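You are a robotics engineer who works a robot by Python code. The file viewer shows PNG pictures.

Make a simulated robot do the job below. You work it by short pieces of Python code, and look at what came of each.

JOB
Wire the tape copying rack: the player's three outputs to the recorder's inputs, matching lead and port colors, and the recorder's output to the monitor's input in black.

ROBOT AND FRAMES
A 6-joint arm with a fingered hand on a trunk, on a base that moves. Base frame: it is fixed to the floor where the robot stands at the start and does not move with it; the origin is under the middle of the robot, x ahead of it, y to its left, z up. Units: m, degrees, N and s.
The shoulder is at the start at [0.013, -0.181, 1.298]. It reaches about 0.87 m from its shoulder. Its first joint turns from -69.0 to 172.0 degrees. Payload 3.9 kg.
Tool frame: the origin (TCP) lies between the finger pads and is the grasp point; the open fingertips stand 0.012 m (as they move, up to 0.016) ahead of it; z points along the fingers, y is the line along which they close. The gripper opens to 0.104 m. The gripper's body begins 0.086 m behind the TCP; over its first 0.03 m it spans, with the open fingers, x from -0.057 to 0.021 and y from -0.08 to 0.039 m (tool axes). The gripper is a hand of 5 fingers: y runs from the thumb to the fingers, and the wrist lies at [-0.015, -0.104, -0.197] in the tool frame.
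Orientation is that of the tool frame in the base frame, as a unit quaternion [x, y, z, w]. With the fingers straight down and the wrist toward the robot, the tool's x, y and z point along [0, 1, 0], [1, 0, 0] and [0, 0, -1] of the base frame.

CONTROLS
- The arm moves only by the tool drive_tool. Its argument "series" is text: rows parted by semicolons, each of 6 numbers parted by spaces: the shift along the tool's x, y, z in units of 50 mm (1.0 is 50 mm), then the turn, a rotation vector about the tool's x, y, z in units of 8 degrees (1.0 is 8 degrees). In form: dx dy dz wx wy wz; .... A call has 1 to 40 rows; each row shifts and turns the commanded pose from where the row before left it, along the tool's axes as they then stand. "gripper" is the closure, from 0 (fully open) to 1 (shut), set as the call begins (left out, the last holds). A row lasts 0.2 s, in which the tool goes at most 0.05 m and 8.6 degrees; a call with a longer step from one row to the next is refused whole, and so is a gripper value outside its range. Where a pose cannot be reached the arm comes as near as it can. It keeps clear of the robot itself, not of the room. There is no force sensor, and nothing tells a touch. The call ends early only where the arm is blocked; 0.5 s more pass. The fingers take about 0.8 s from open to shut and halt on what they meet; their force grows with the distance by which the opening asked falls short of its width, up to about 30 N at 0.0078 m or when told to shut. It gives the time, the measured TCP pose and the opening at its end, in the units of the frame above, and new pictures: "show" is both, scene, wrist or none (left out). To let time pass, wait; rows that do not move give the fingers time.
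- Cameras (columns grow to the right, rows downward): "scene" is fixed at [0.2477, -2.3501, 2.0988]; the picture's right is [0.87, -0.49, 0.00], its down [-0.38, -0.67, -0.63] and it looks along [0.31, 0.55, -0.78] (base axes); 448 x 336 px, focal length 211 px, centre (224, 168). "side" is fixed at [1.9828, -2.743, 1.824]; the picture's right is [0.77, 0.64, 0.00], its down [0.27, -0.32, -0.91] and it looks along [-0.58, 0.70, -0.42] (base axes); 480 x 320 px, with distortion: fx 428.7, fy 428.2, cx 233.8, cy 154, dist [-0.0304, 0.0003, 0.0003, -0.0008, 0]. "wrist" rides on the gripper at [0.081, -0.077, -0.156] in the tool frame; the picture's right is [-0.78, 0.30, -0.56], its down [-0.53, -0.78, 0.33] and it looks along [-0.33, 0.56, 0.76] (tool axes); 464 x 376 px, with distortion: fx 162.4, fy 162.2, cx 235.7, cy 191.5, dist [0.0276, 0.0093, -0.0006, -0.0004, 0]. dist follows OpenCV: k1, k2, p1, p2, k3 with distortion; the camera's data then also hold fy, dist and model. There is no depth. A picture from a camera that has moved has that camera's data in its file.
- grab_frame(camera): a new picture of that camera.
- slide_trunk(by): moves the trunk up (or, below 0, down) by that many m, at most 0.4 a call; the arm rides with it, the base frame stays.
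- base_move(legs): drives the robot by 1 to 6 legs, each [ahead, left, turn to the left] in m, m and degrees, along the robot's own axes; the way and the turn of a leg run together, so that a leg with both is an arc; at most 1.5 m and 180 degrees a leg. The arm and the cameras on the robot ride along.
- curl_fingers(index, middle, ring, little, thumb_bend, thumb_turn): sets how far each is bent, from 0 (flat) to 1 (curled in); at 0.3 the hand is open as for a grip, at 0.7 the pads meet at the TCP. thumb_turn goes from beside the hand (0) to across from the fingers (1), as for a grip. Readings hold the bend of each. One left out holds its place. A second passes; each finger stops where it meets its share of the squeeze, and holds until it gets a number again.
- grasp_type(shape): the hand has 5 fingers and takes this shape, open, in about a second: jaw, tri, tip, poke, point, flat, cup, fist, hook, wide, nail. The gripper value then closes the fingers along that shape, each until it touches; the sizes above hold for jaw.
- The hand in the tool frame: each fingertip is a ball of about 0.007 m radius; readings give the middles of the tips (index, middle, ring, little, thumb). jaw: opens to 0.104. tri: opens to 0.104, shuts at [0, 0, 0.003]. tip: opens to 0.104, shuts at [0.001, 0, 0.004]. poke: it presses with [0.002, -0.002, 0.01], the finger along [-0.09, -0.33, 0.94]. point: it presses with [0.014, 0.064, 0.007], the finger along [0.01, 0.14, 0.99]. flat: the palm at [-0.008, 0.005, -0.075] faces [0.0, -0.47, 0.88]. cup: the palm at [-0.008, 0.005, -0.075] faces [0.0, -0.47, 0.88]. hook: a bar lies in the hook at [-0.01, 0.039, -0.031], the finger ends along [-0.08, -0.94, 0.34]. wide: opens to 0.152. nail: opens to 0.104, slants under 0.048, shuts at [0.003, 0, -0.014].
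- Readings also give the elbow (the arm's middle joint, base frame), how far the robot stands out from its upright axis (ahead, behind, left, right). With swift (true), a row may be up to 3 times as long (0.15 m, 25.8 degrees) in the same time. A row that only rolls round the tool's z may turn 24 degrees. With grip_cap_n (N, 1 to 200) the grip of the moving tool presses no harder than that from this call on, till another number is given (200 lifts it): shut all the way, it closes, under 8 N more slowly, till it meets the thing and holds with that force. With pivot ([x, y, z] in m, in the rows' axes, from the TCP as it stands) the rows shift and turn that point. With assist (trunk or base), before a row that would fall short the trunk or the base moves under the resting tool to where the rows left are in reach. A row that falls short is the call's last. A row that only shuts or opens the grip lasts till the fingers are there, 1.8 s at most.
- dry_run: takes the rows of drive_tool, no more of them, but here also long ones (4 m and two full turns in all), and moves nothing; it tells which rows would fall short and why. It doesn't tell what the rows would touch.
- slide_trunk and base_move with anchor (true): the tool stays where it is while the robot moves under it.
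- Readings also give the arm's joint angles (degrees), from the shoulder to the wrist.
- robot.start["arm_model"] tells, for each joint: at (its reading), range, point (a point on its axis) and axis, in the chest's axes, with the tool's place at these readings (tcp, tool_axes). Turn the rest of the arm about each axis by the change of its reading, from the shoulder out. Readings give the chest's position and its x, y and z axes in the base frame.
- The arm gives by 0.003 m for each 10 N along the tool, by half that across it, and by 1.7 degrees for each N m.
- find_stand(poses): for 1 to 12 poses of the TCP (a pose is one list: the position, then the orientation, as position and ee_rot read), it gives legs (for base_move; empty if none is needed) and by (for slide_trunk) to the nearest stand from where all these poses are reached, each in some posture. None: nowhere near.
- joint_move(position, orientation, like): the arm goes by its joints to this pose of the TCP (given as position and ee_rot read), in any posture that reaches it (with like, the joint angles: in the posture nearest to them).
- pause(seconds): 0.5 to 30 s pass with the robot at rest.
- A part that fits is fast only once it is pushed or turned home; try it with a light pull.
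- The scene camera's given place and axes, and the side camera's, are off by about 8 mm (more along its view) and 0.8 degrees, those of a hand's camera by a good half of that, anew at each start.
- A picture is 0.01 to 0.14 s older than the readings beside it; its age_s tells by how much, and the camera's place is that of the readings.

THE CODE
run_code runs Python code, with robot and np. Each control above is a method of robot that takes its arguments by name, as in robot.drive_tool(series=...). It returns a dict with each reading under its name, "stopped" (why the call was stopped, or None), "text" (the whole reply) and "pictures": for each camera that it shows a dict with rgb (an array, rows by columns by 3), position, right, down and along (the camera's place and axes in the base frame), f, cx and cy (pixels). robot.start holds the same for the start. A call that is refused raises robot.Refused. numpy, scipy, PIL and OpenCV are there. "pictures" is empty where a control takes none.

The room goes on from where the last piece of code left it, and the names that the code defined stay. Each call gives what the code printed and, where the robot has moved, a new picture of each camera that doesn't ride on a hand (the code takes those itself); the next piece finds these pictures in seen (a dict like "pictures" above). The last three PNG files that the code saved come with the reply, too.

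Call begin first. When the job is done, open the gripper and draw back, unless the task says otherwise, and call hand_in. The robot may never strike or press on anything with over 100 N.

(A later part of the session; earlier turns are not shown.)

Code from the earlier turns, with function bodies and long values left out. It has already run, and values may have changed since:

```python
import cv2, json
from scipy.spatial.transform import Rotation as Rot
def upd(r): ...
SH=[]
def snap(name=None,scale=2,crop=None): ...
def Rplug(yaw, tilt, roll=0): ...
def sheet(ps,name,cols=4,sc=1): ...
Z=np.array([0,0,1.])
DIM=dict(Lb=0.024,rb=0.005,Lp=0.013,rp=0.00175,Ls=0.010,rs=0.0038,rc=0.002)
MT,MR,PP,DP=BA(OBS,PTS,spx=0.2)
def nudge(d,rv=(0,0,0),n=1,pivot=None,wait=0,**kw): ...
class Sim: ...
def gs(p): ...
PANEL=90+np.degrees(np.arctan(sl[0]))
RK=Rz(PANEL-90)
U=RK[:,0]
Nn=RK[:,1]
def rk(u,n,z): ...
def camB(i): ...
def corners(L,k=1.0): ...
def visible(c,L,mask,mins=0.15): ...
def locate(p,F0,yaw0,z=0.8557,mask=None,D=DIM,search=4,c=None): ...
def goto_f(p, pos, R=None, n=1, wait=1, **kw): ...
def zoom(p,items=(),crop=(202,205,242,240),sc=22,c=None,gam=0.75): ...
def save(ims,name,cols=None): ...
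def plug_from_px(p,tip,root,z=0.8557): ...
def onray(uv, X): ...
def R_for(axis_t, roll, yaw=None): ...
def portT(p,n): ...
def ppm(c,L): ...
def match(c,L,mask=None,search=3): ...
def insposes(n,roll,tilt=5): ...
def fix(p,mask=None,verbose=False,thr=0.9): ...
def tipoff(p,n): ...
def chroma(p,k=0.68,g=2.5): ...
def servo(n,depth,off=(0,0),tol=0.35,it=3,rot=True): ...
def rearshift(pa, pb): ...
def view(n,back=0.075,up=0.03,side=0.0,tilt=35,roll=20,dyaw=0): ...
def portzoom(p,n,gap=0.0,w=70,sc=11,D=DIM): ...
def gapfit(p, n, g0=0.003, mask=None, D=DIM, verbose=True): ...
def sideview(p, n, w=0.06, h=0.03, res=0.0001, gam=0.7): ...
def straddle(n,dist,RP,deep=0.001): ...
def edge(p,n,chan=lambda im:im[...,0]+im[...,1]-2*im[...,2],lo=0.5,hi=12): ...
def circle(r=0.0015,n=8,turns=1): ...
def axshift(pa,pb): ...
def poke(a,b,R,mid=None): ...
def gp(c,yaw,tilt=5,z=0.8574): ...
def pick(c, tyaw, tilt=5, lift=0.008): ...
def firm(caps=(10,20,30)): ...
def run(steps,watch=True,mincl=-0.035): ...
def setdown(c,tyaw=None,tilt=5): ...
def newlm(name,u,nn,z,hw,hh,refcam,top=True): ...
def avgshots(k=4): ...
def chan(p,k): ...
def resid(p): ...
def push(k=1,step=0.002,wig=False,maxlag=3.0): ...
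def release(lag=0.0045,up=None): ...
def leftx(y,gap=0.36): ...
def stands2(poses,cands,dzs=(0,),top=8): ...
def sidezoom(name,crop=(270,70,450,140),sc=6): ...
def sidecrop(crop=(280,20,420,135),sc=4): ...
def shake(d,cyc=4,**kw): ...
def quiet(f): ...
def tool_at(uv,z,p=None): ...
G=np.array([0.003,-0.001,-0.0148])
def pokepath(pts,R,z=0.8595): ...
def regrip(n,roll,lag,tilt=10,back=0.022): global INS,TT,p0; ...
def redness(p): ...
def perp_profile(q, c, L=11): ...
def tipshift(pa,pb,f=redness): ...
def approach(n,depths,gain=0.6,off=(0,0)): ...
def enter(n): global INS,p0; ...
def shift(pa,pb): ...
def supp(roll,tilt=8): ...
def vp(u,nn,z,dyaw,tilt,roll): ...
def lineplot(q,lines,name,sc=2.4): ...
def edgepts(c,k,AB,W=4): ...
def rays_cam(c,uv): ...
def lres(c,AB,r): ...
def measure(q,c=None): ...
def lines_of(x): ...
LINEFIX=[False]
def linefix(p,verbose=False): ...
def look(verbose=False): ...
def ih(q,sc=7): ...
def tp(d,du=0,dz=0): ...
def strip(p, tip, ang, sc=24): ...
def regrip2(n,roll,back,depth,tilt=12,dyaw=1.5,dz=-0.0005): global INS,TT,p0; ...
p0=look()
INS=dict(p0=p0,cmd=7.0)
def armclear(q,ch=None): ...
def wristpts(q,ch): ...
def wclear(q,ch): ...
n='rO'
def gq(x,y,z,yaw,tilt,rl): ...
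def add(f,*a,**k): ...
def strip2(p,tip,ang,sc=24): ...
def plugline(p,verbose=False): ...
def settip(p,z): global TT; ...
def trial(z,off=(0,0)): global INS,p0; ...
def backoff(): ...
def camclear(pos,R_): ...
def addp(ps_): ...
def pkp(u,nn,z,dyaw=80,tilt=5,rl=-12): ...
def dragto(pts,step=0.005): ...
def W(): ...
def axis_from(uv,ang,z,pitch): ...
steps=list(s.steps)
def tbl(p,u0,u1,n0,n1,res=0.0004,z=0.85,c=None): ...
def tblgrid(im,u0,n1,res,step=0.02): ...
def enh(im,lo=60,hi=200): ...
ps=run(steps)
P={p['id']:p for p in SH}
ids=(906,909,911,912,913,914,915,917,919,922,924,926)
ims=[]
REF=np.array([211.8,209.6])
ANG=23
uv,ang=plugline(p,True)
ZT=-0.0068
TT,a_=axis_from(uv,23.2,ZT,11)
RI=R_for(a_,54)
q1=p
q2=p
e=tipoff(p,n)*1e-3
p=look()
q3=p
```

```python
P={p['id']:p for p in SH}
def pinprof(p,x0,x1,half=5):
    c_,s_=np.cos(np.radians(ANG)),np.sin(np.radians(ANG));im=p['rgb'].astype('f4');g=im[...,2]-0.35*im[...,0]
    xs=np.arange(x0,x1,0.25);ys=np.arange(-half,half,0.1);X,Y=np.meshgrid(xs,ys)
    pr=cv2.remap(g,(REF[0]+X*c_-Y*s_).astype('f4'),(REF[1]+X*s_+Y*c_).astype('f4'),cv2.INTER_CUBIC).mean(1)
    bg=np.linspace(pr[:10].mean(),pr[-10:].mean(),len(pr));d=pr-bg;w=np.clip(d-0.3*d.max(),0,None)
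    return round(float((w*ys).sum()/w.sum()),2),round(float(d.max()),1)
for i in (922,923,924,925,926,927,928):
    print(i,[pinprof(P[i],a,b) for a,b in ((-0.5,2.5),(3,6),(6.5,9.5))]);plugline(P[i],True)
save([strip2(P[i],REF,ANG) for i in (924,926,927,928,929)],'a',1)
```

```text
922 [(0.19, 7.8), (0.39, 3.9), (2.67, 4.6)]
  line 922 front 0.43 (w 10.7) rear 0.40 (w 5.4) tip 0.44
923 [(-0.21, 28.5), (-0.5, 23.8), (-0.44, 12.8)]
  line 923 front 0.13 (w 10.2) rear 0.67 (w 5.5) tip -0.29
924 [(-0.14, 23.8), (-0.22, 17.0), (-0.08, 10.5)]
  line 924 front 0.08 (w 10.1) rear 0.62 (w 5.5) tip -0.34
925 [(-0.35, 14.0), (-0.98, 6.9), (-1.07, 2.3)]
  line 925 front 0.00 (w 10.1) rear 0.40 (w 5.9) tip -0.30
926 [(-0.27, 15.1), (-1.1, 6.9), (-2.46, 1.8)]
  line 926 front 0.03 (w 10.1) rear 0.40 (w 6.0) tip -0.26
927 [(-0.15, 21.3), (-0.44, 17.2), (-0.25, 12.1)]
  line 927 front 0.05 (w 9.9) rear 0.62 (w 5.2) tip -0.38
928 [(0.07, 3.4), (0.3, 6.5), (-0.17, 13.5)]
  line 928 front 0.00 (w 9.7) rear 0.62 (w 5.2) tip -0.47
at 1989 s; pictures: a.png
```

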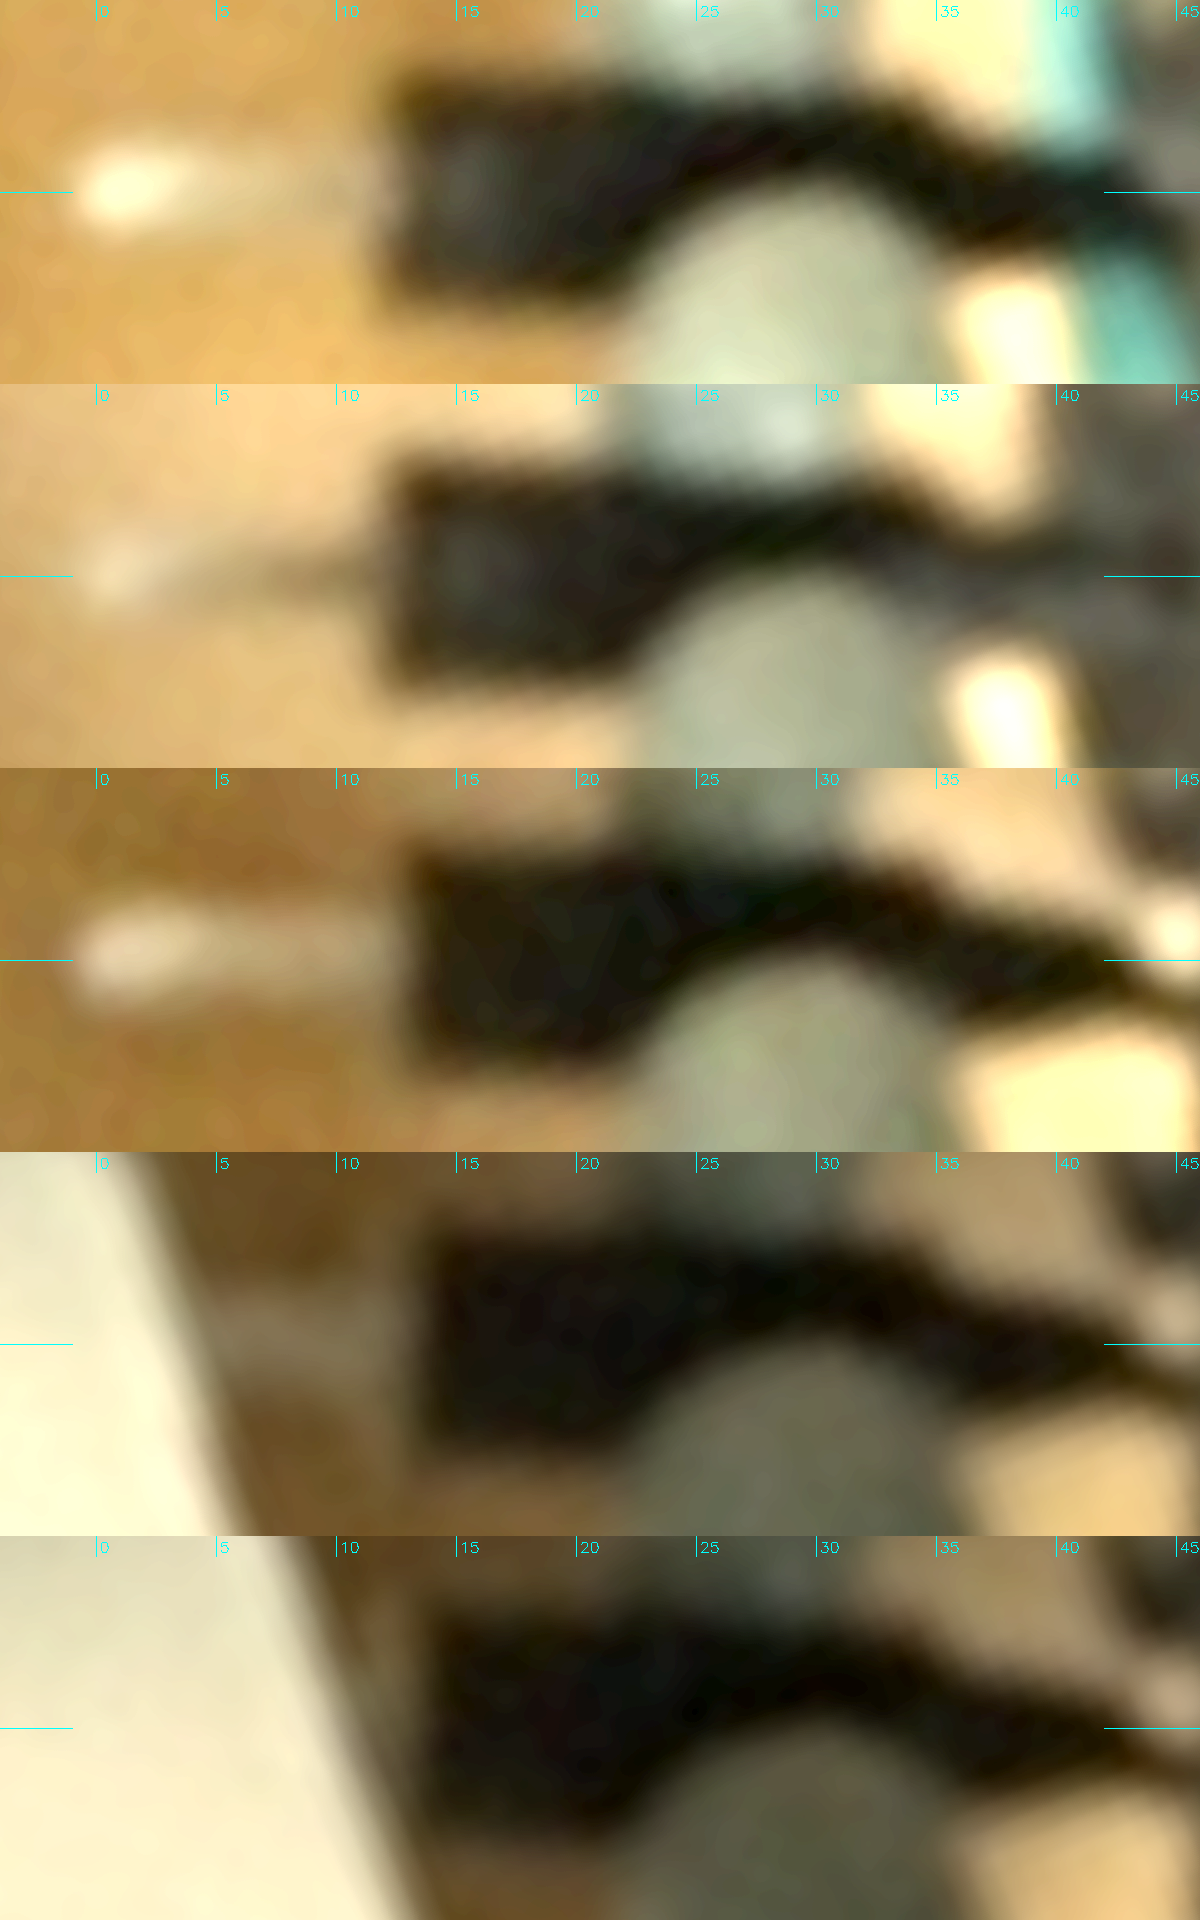

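```python
TIPPX=(212.08,209.45)
def align(z,d=-0.0025,tol=0.35,it=3):
    global TT
    TT=tool_at(TIPPX,z);p=SH[-1]
    for k in range(it):
        e=tipoff(p,n)*1e-3
        if max(abs(e[0]),abs(e[2]))<tol*1e-3 and e[1]<-0.0012: break
        nudge(Nn*(d-e[1])-0.8*(U*e[0]+Z*e[2]),n=2,wait=1);p=look();print('  al',p['id'],p['nfix'],tipoff(p,n),shift(q3,p))
    return p
def poke_in(to=2.6):
    global INS,p0
    p0=SH[-1];t0=tipoff(p0,n);INS=dict(p0=p0,cmd=t0[1]);print('from',t0)
    k=2
    for i in range(k):
        p=push(1,step=(to-t0[1])/k*1e-3,maxlag=9)
    return p
p=align(-0.0068)
p=poke_in()
save([strip2(q,REF,ANG) for q in (p0,SH[-2],p)],'a',1)
```

```text
al 930 L4 [-0.1 -2.3 -0.1] 
from [-0.1 -2.3 -0.1]
931 L4 cmd 0.2 tip [ 0.1  0.5 -0.1] lag -0.3 plug shift px  gap 20.3
932 L4 cmd 2.6 tip [-0.2  2.8  0.9] lag -0.2 plug shift px  gap 20.3
at 1992 s; pictures: scene, side, a.png
```

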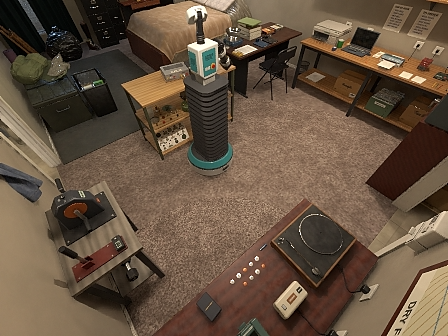

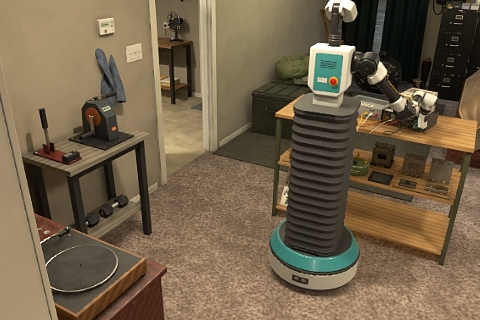

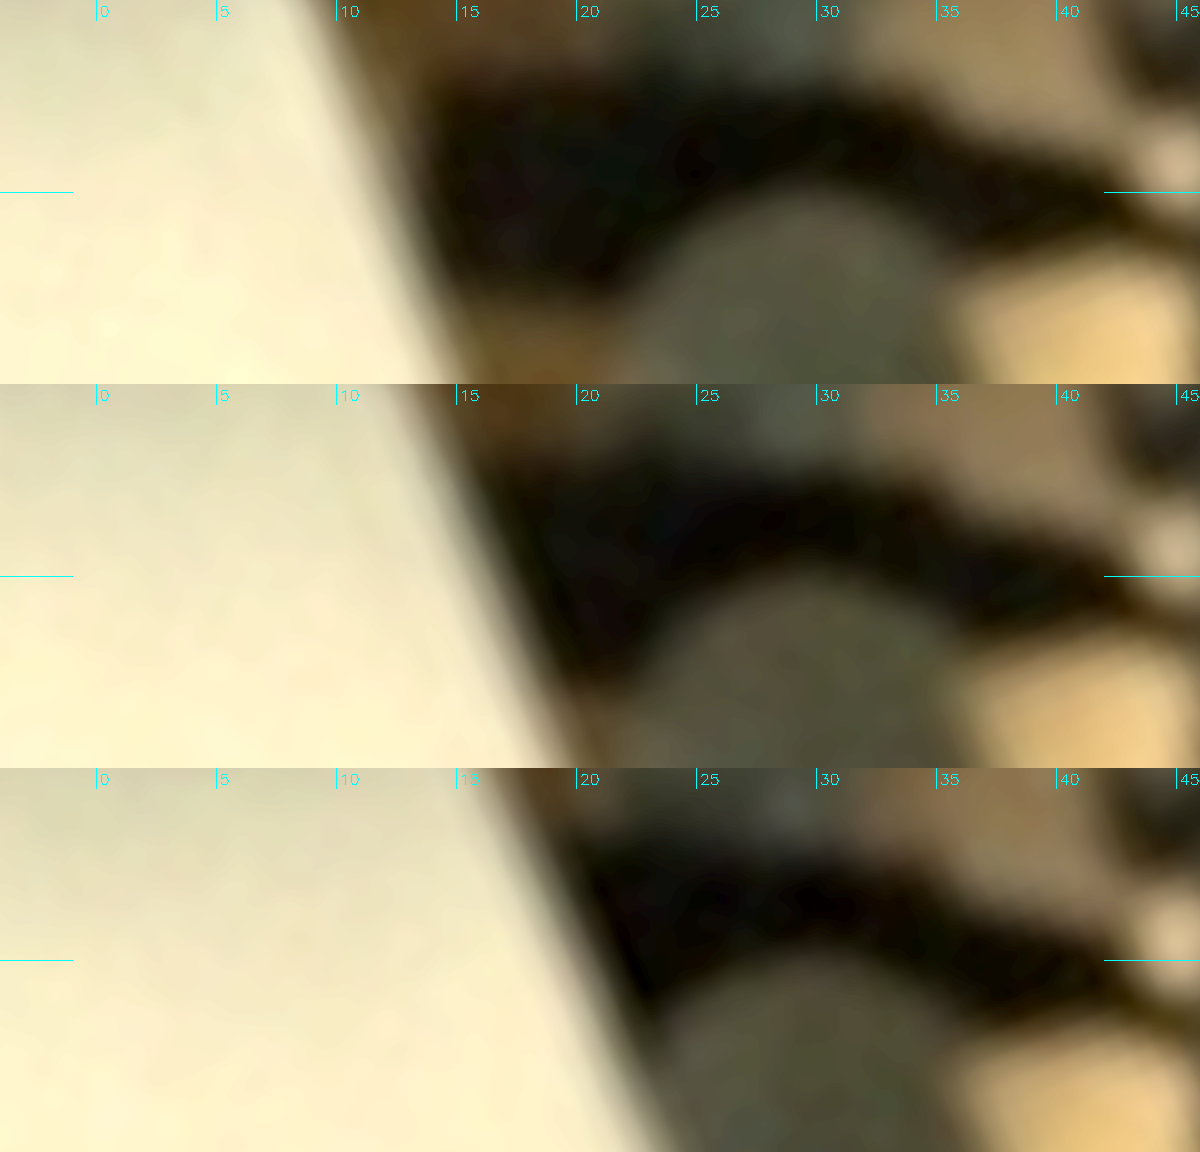

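```python
firm((16,))
qs=[]
for k in range(5):
    p=push(1,step=0.0016,maxlag=9);qs.append(p);t=tipoff(p,n)
    if INS['cmd']-t[1]>2.0 or t[1]>8: break
save([strip2(q,REF,ANG) for q in qs[-4:]],'a',1)
```

```text
16 ('gap 19.4', [0.0035, 0.0075, -0.0129], [0.0021, -0.0117, -0.0151])
934 L4 cmd 4.2 tip [-0.   3.2 -0.5] lag 1.0 plug shift px  gap 19.4
935 L4 cmd 5.8 tip [-0.   4.2 -1.1] lag 1.6 plug shift px  gap 19.4
936 L4 cmd 7.4 tip [ 0.7  6.  -0.5] lag 1.4 plug shift px  gap 20.1
937 L4 cmd 9.0 tip [ 0.9  7.8 -0.4] lag 1.2 plug shift px  gap 20.1
938 L4 cmd 10.6 tip [1.2 8.  0.4] lag 2.6 plug shift px  gap 20.1
at 1998 s; pictures: scene, side, a.png
```

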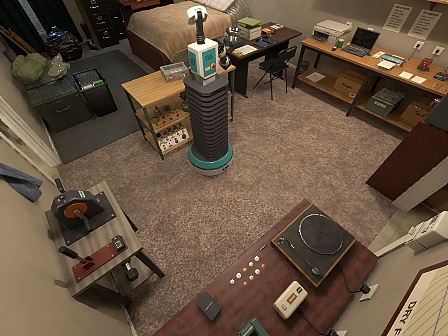

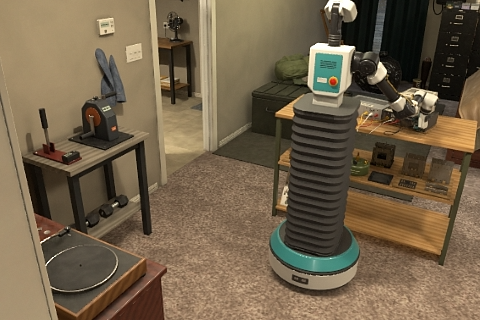

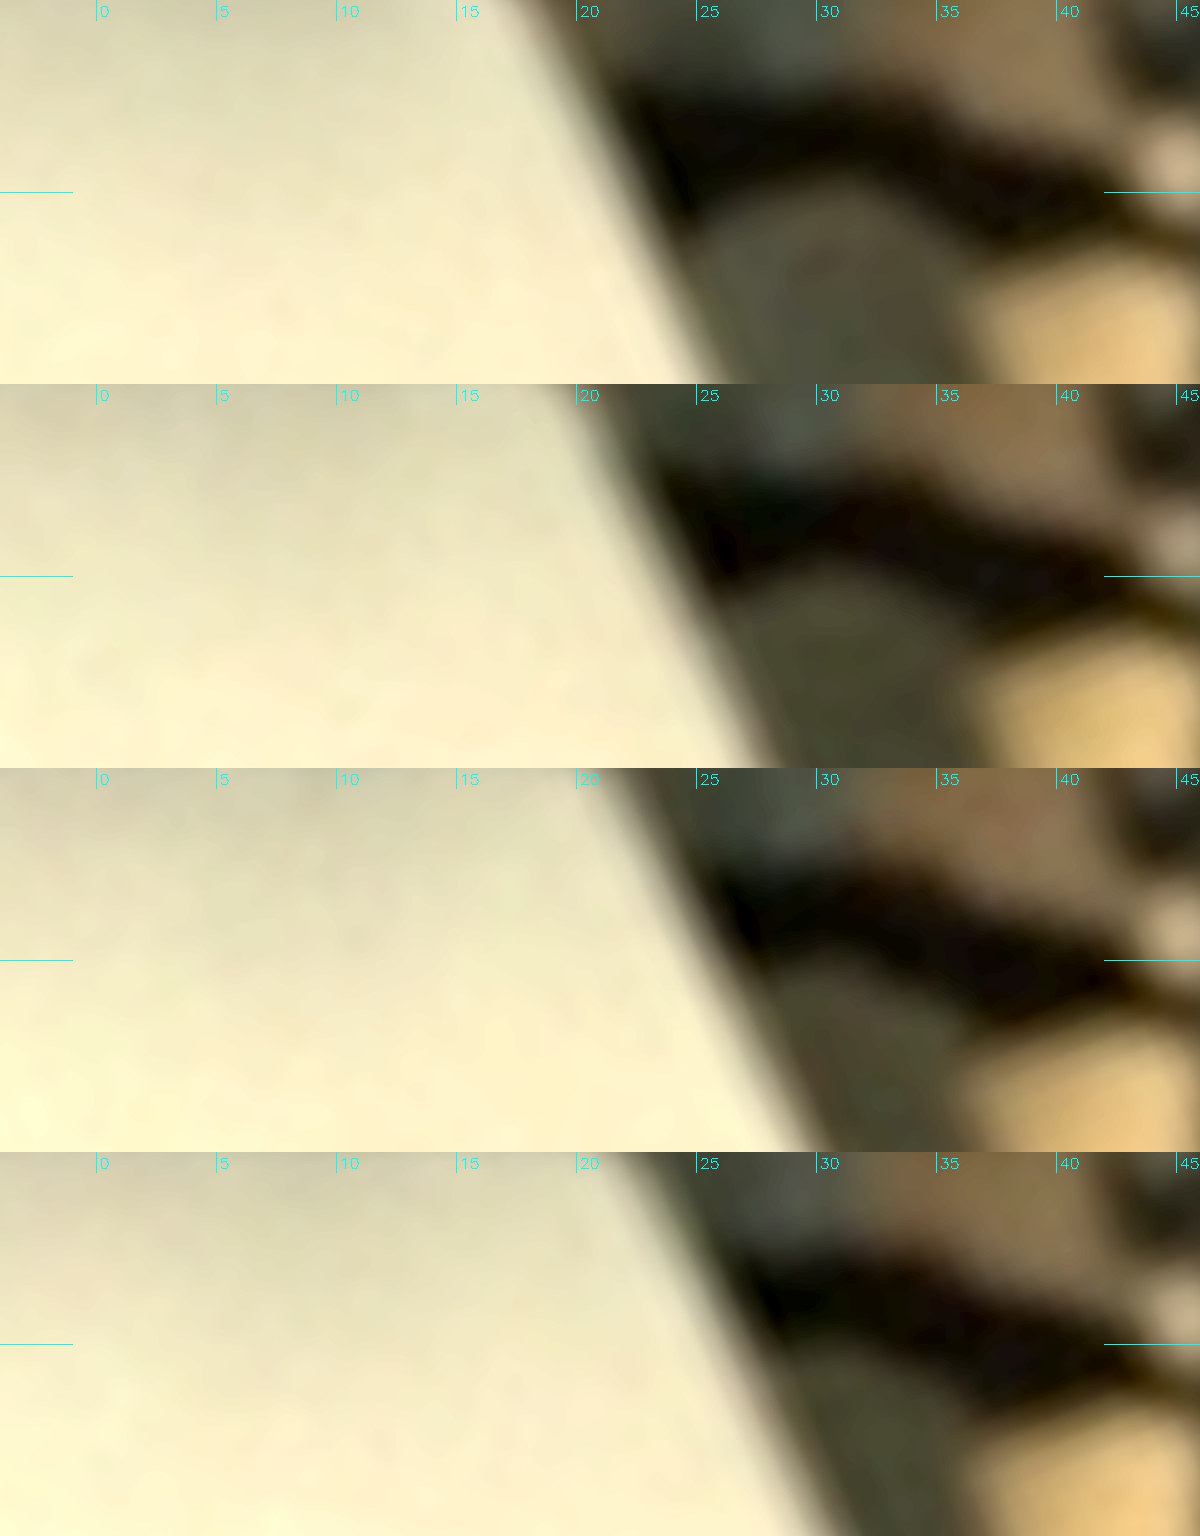

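```python
nudge(-Nn*0.0016,n=2,wait=1);p=look();print('eased',tipoff(p,n),gs(p));pe=p
upd(robot.drive_tool(series='0 0 0 0 0 0',gripper=0.8,grip_cap_n=5));p=look();print('open',tipoff(p,n),gs(p),p['nfix']);po=p
print('G',np.round((p['ftcp']+p['fR']@G-PP[n])@RK*1e3,1))
save([zoom(q,[(PP[n]+Nn*(0.008-DIM['Lp']),Nn)],(222,200,268,240),16,c=q['fix'],gam=0.55) for q in (pe,po)]+[zoom(q,[],(222,200,268,240),16,c=q['fix'],gam=0.55) for q in (pe,po)],'a',2)
sheet([po],'b',cols=1,sc=2)
```

```text
eased [1.4 7.9 0.5] ('gap 20.1', [0.0035, 0.0075, -0.0129], [0.002, -0.0125, -0.0147])
open [-0.  10.6 -0.7] ('gap 37.5', [0.002, 0.0183, -0.0132], [0.002, -0.0191, -0.0155]) L4
G [  1.8 -20.2   0.3]
at 2001 s; pictures: scene, side, a.png, b.png
```

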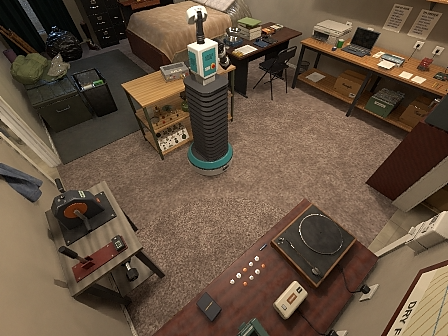

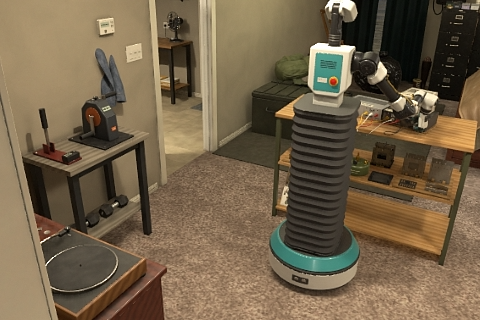

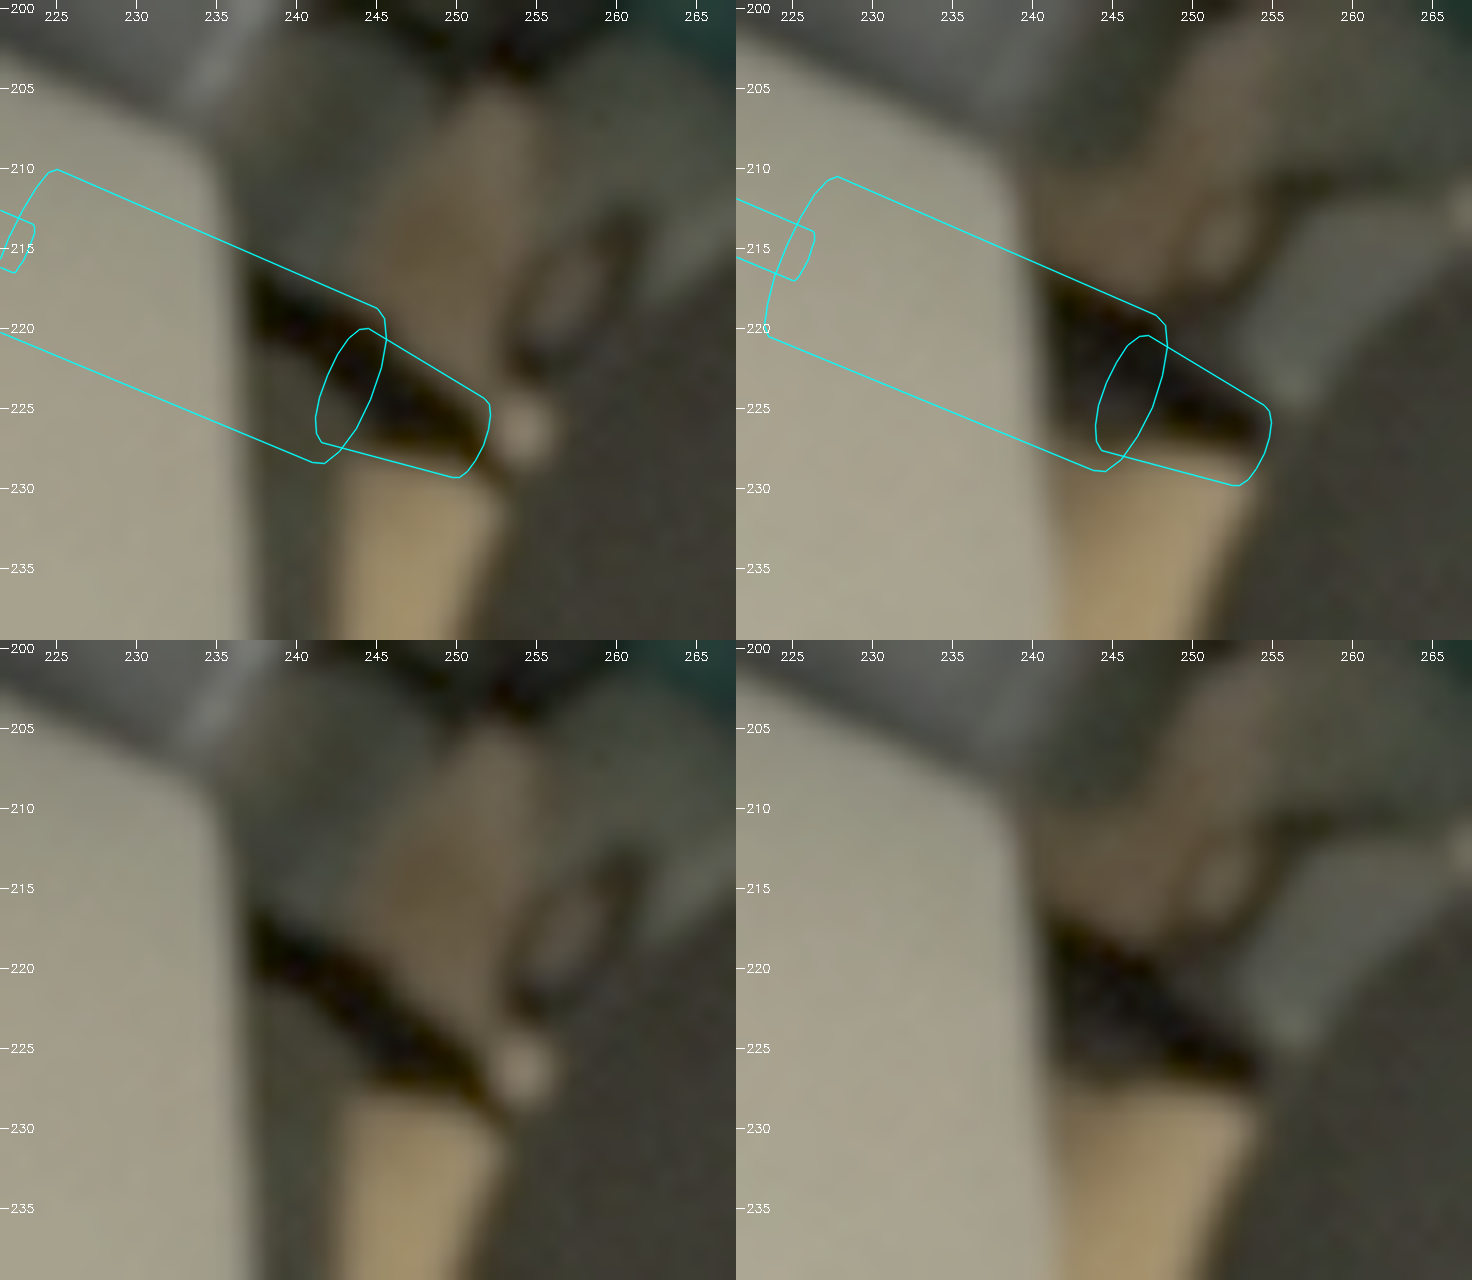

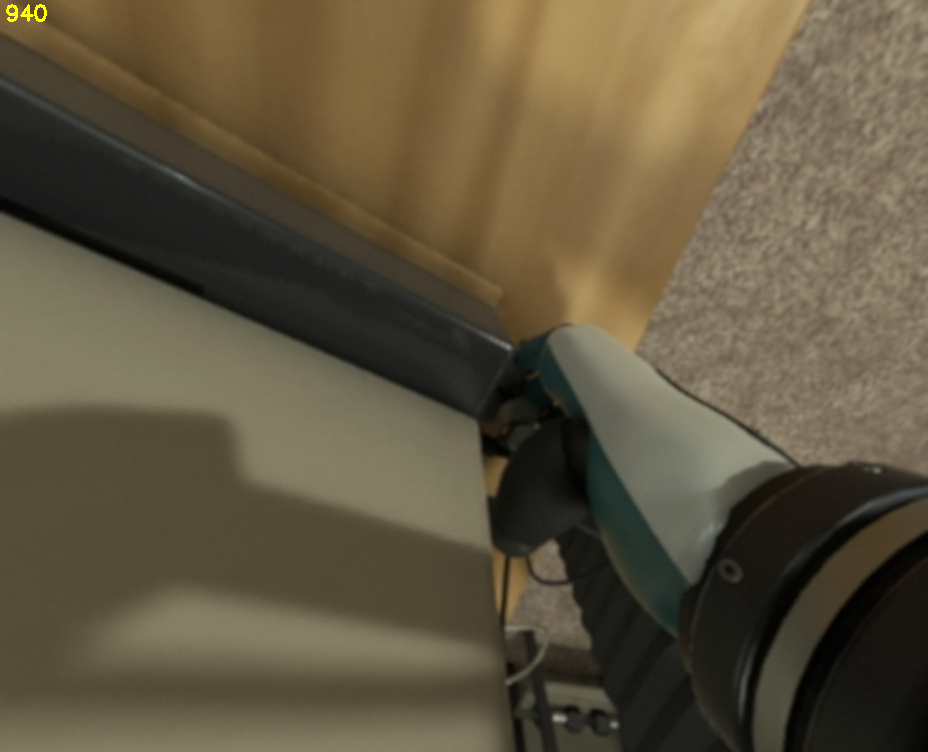

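```python
RG=Rplug(PANEL+1.5,12,54)
print(np.round(Rot.from_matrix(RG@p['fR'].T).as_rotvec(degrees=True),1))
tgt=PP[n]-Nn*0.0242+Z*(-0.0017)+U*0.0003
s=Sim();s.arm(tgt+Nn*0.008-RG@G,RG);W();print(camclear(tgt+Nn*0.008-RG@G,RG))
for k in range(4):
    goto_f(p,tgt-RG@G,RG if k==0 else None,n=4 if k==0 else 2);p=look();RG=p['fR']
    e=(p['ftcp']+p['fR']@G-tgt)@RK*1e3;print('G err',np.round(e,1),p['nfix'])
    if abs(e[0])<0.6 and abs(e[2])<0.6 and abs(e[1])<0.8: break
po=p
save([zoom(q,it,(222,196,268,240),16,c=q['fix'],gam=0.55) for q in (po,) for it in ([(PP[n]+Nn*(0.008-DIM['Lp']),Nn)],[])],'a',2)
```

```text
[ 3.7 -0.2  3.1]
arm m 30 cl -0.014 [ 16  37  75  51 -82 105] tcp [ 1.275 -0.102  0.885] base [  0.969  -0.672 103.8  ] gap 0.581 ahead/right [0.48 0.43]
    wclear [0.109, 0.038]
0.043
G err [ 0.2 -0.4 -0.2] L4
at 2003 s; pictures: scene, side, a.png
```

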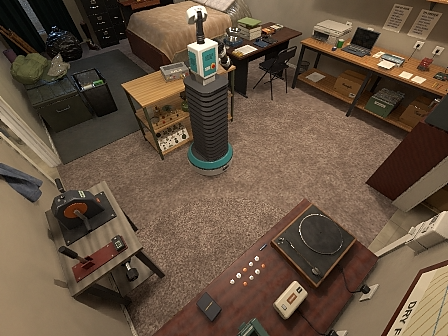

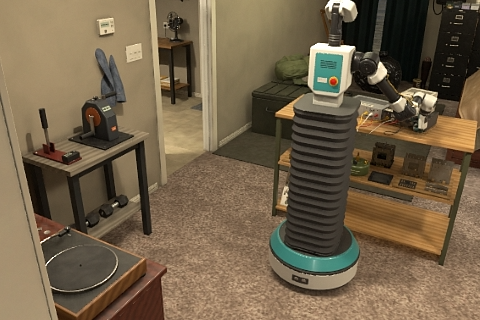

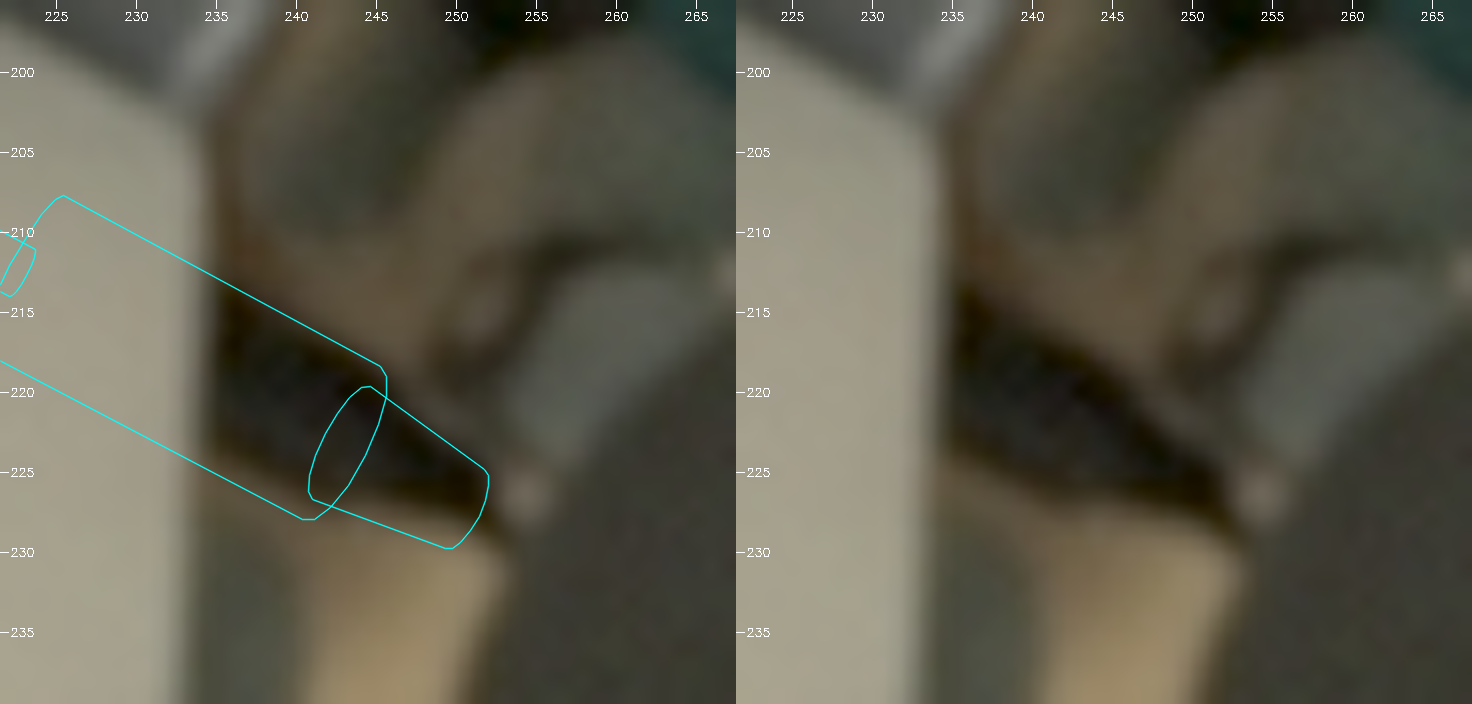

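```python
upd(robot.drive_tool(series='0 0 0 0 0 0',gripper=1,grip_cap_n=5));upd(robot.pause(seconds=0.5));pc=snap();print(gs(pc))
firm((12,))
nudge(Z*0.0018,n=2,wait=1)
firm((20,30))
p0=look();print('G',np.round((p0['ftcp']+p0['fR']@G-PP[n])@RK*1e3,1))
depth=0.008;TT=p0['fR'].T@(PP[n]+Nn*depth-p0['ftcp']);INS=dict(p0=p0,cmd=depth*1e3)
qs=[p0]
qs.append(push(1,step=0.002,maxlag=9))
qs.append(push(1,step=0.002,wig=True,maxlag=9))
save([zoom(q,[],(222,196,268,240),14,c=q['fix'],gam=0.55) for q in qs],'a',3)
```

```text
('gap 21.4', [0.0037, 0.0089, -0.0146], [0.003, -0.0125, -0.0145])
12 ('gap 20.8', [0.004, 0.0083, -0.0143], [0.003, -0.0125, -0.0145])
20 ('gap 20.8', [0.0032, 0.0084, -0.0143], [0.0025, -0.0123, -0.016])
30 ('gap 19.2', [0.0032, 0.0084, -0.0143], [0.0031, -0.0107, -0.0162])
G [ -0.5 -25.1  -1. ]
947 L4 cmd 10.0 tip [0.4 8.4 0.2] lag 1.6 plug shift px  gap 19.2
948 L4 cmd 12.0 tip [ 0.5  9.2 -0.2] lag 2.8 plug shift px  gap 19.2
at 2013 s; pictures: scene, side, a.png
```

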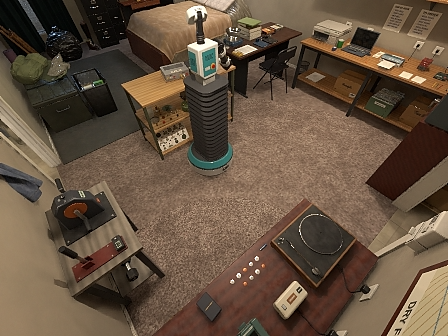

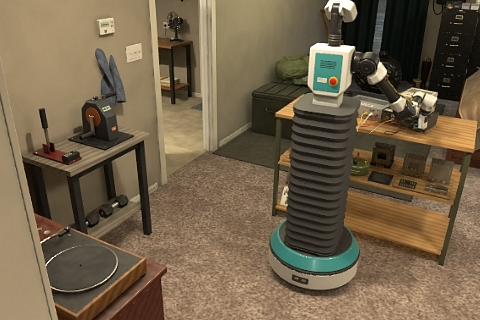

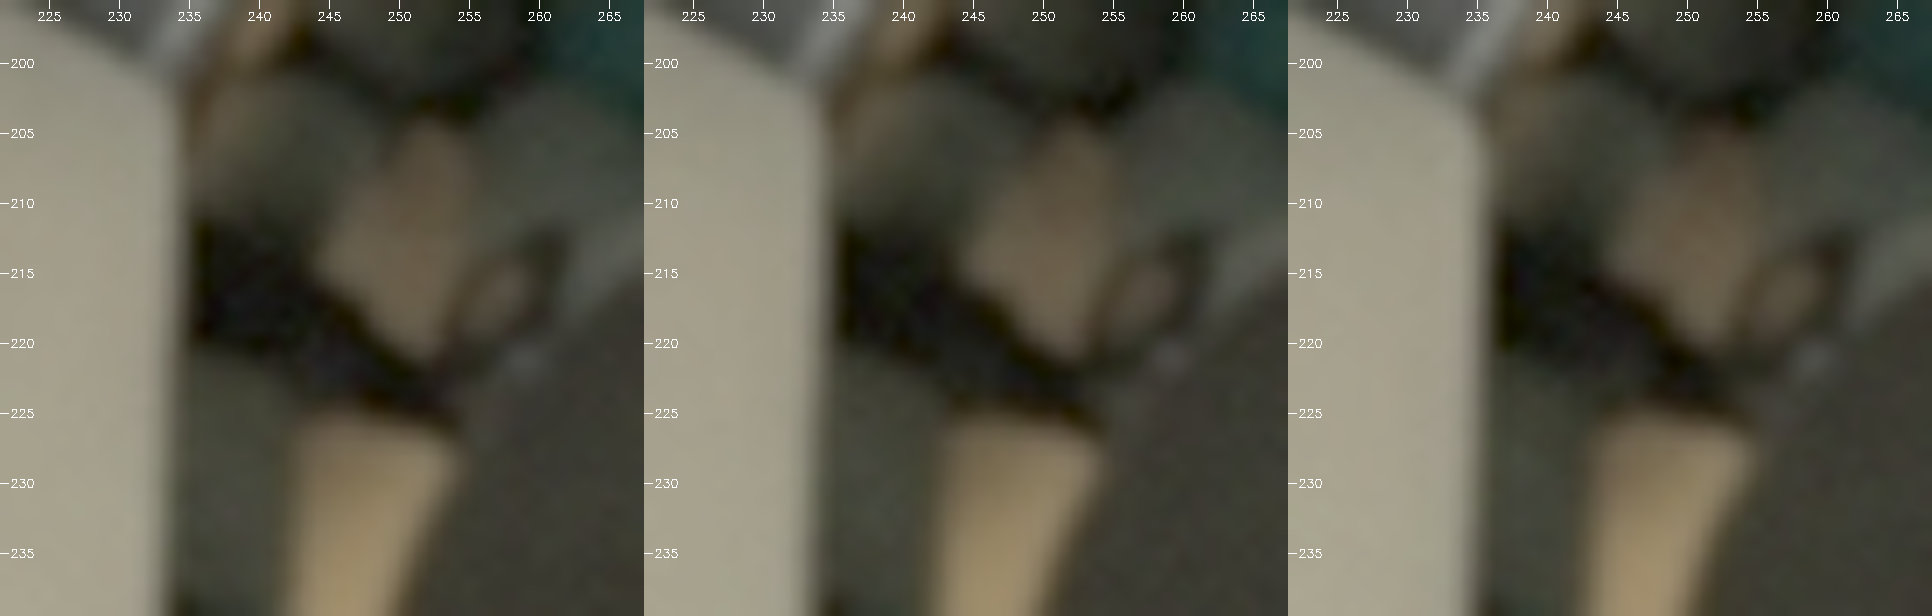

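```python
save([zoom(q,[(PP[n]+Nn*(d-DIM['Lp']),Nn)],(222,196,268,240),14,c=q['fix'],gam=0.55) for q,d in zip(qs,(0.008,0.008,0.0085))],'a',3)
for q in qs:
    X=PP[n]-Nn*0.0245
    print(np.round(q['fR'].T@(X-q['ftcp'])*1e3,1), np.round(q['fR'].T@Nn,3))
```

```text
[  3.8  -1.5 -15.7] [0.982 0.02  0.187]
[  3.3  -1.5 -15.3] [0.982 0.018 0.188]
[  2.6  -1.9 -15.6] [0.982 0.016 0.188]
at 2013 s; pictures: a.png
```

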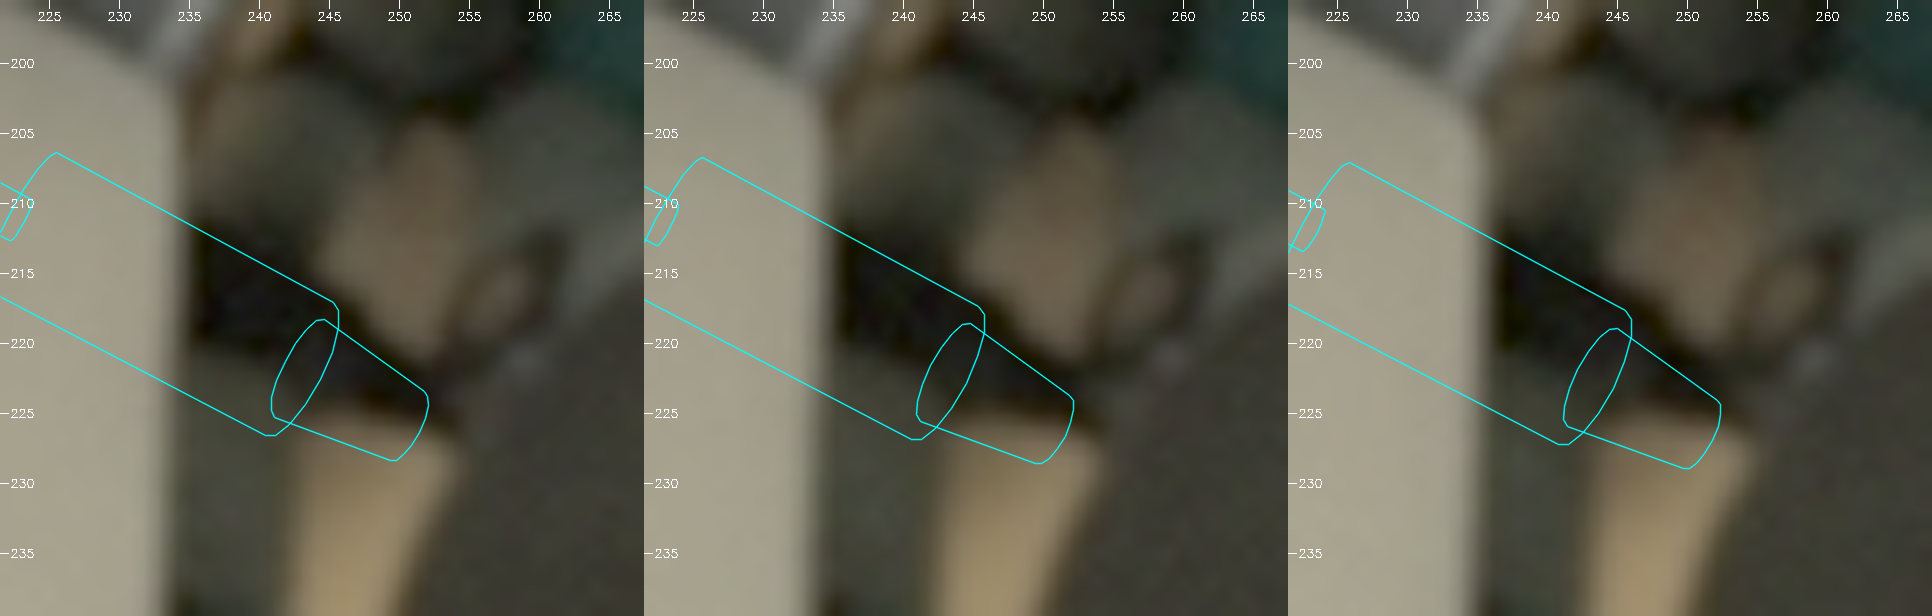

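```python
nudge(-0.0021*U+0.0003*Z,n=2,wait=1);p=look();print(tipoff(p,n),gs(p));qs=[p]
for k in range(2):
    p=push(1,step=0.002,wig=True,maxlag=9);qs.append(p)
    if INS['cmd']-tipoff(p,n)[1]>6 or float(gs(p)[0][4:])<17.5: break
save([zoom(q,[(PP[n]+Nn*(tipoff(q,n)[1]*1e-3-0.001-DIM['Lp']),Nn)],(222,196,268,240),14,c=q['fix'],gam=0.55) for q in qs],'a',3)
```

```text
[0.  9.4 0.5] ('gap 19.2', [0.0032, 0.0084, -0.0143], [0.0022, -0.0106, -0.0169])
950 L4 cmd 14.0 tip [-1.  10.4 -0.9] lag 3.6 plug shift px  gap 18.8
951 L4 cmd 16.0 tip [-0.7 12.7  0. ] lag 3.3 plug shift px  gap 19.7
at 2021 s; pictures: scene, side, a.png
```

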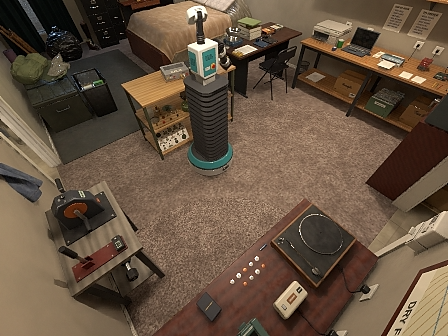

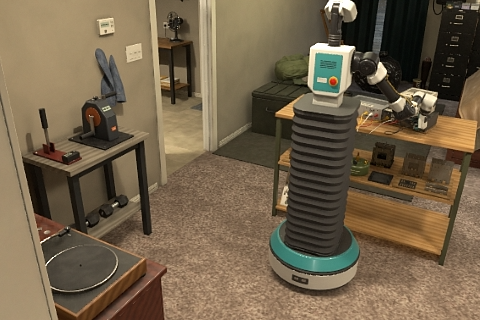

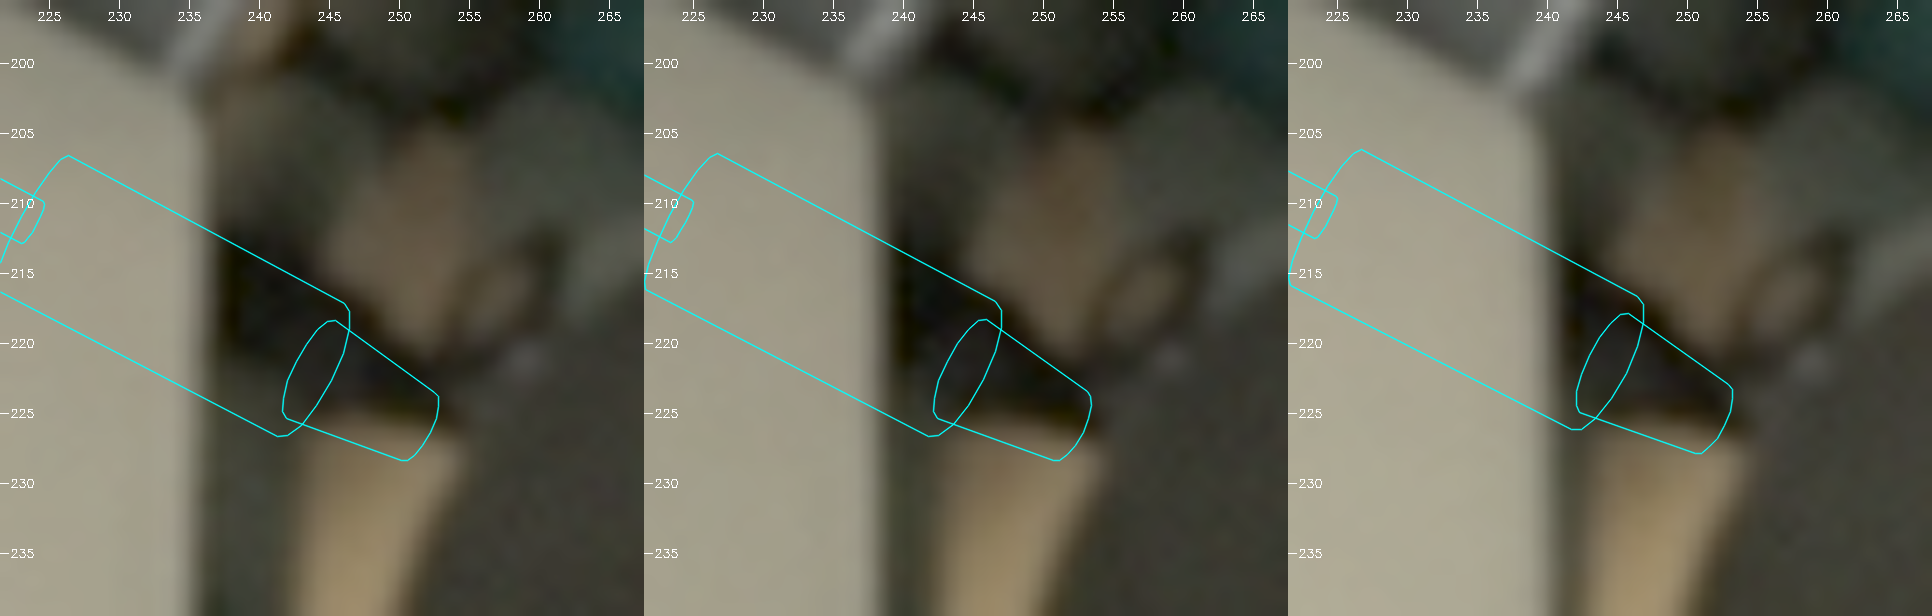

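```python
qs=[]
for k in range(4):
    p=push(1,step=0.0018,wig=(k<3),maxlag=9);qs.append(p)
    if INS['cmd']-tipoff(p,n)[1]>6.0 or float(gs(p)[0][4:])<17.3: break
save([zoom(q,[(PP[n],Nn)],(222,196,268,240),14,c=q['fix'],gam=0.55) for q in qs[-3:]],'a',3)
```

```text
952 L4 cmd 17.8 tip [-1.  14.3 -0.1] lag 3.5 plug shift px  gap 17.6
953 L4 cmd 19.6 tip [-1.3 16.1 -0.4] lag 3.5 plug shift px  gap 17.5
954 L4 cmd 21.4 tip [-1.3 16.4 -1.1] lag 5.0 plug shift px  gap 17.1
at 2031 s; pictures: scene, side, a.png
```

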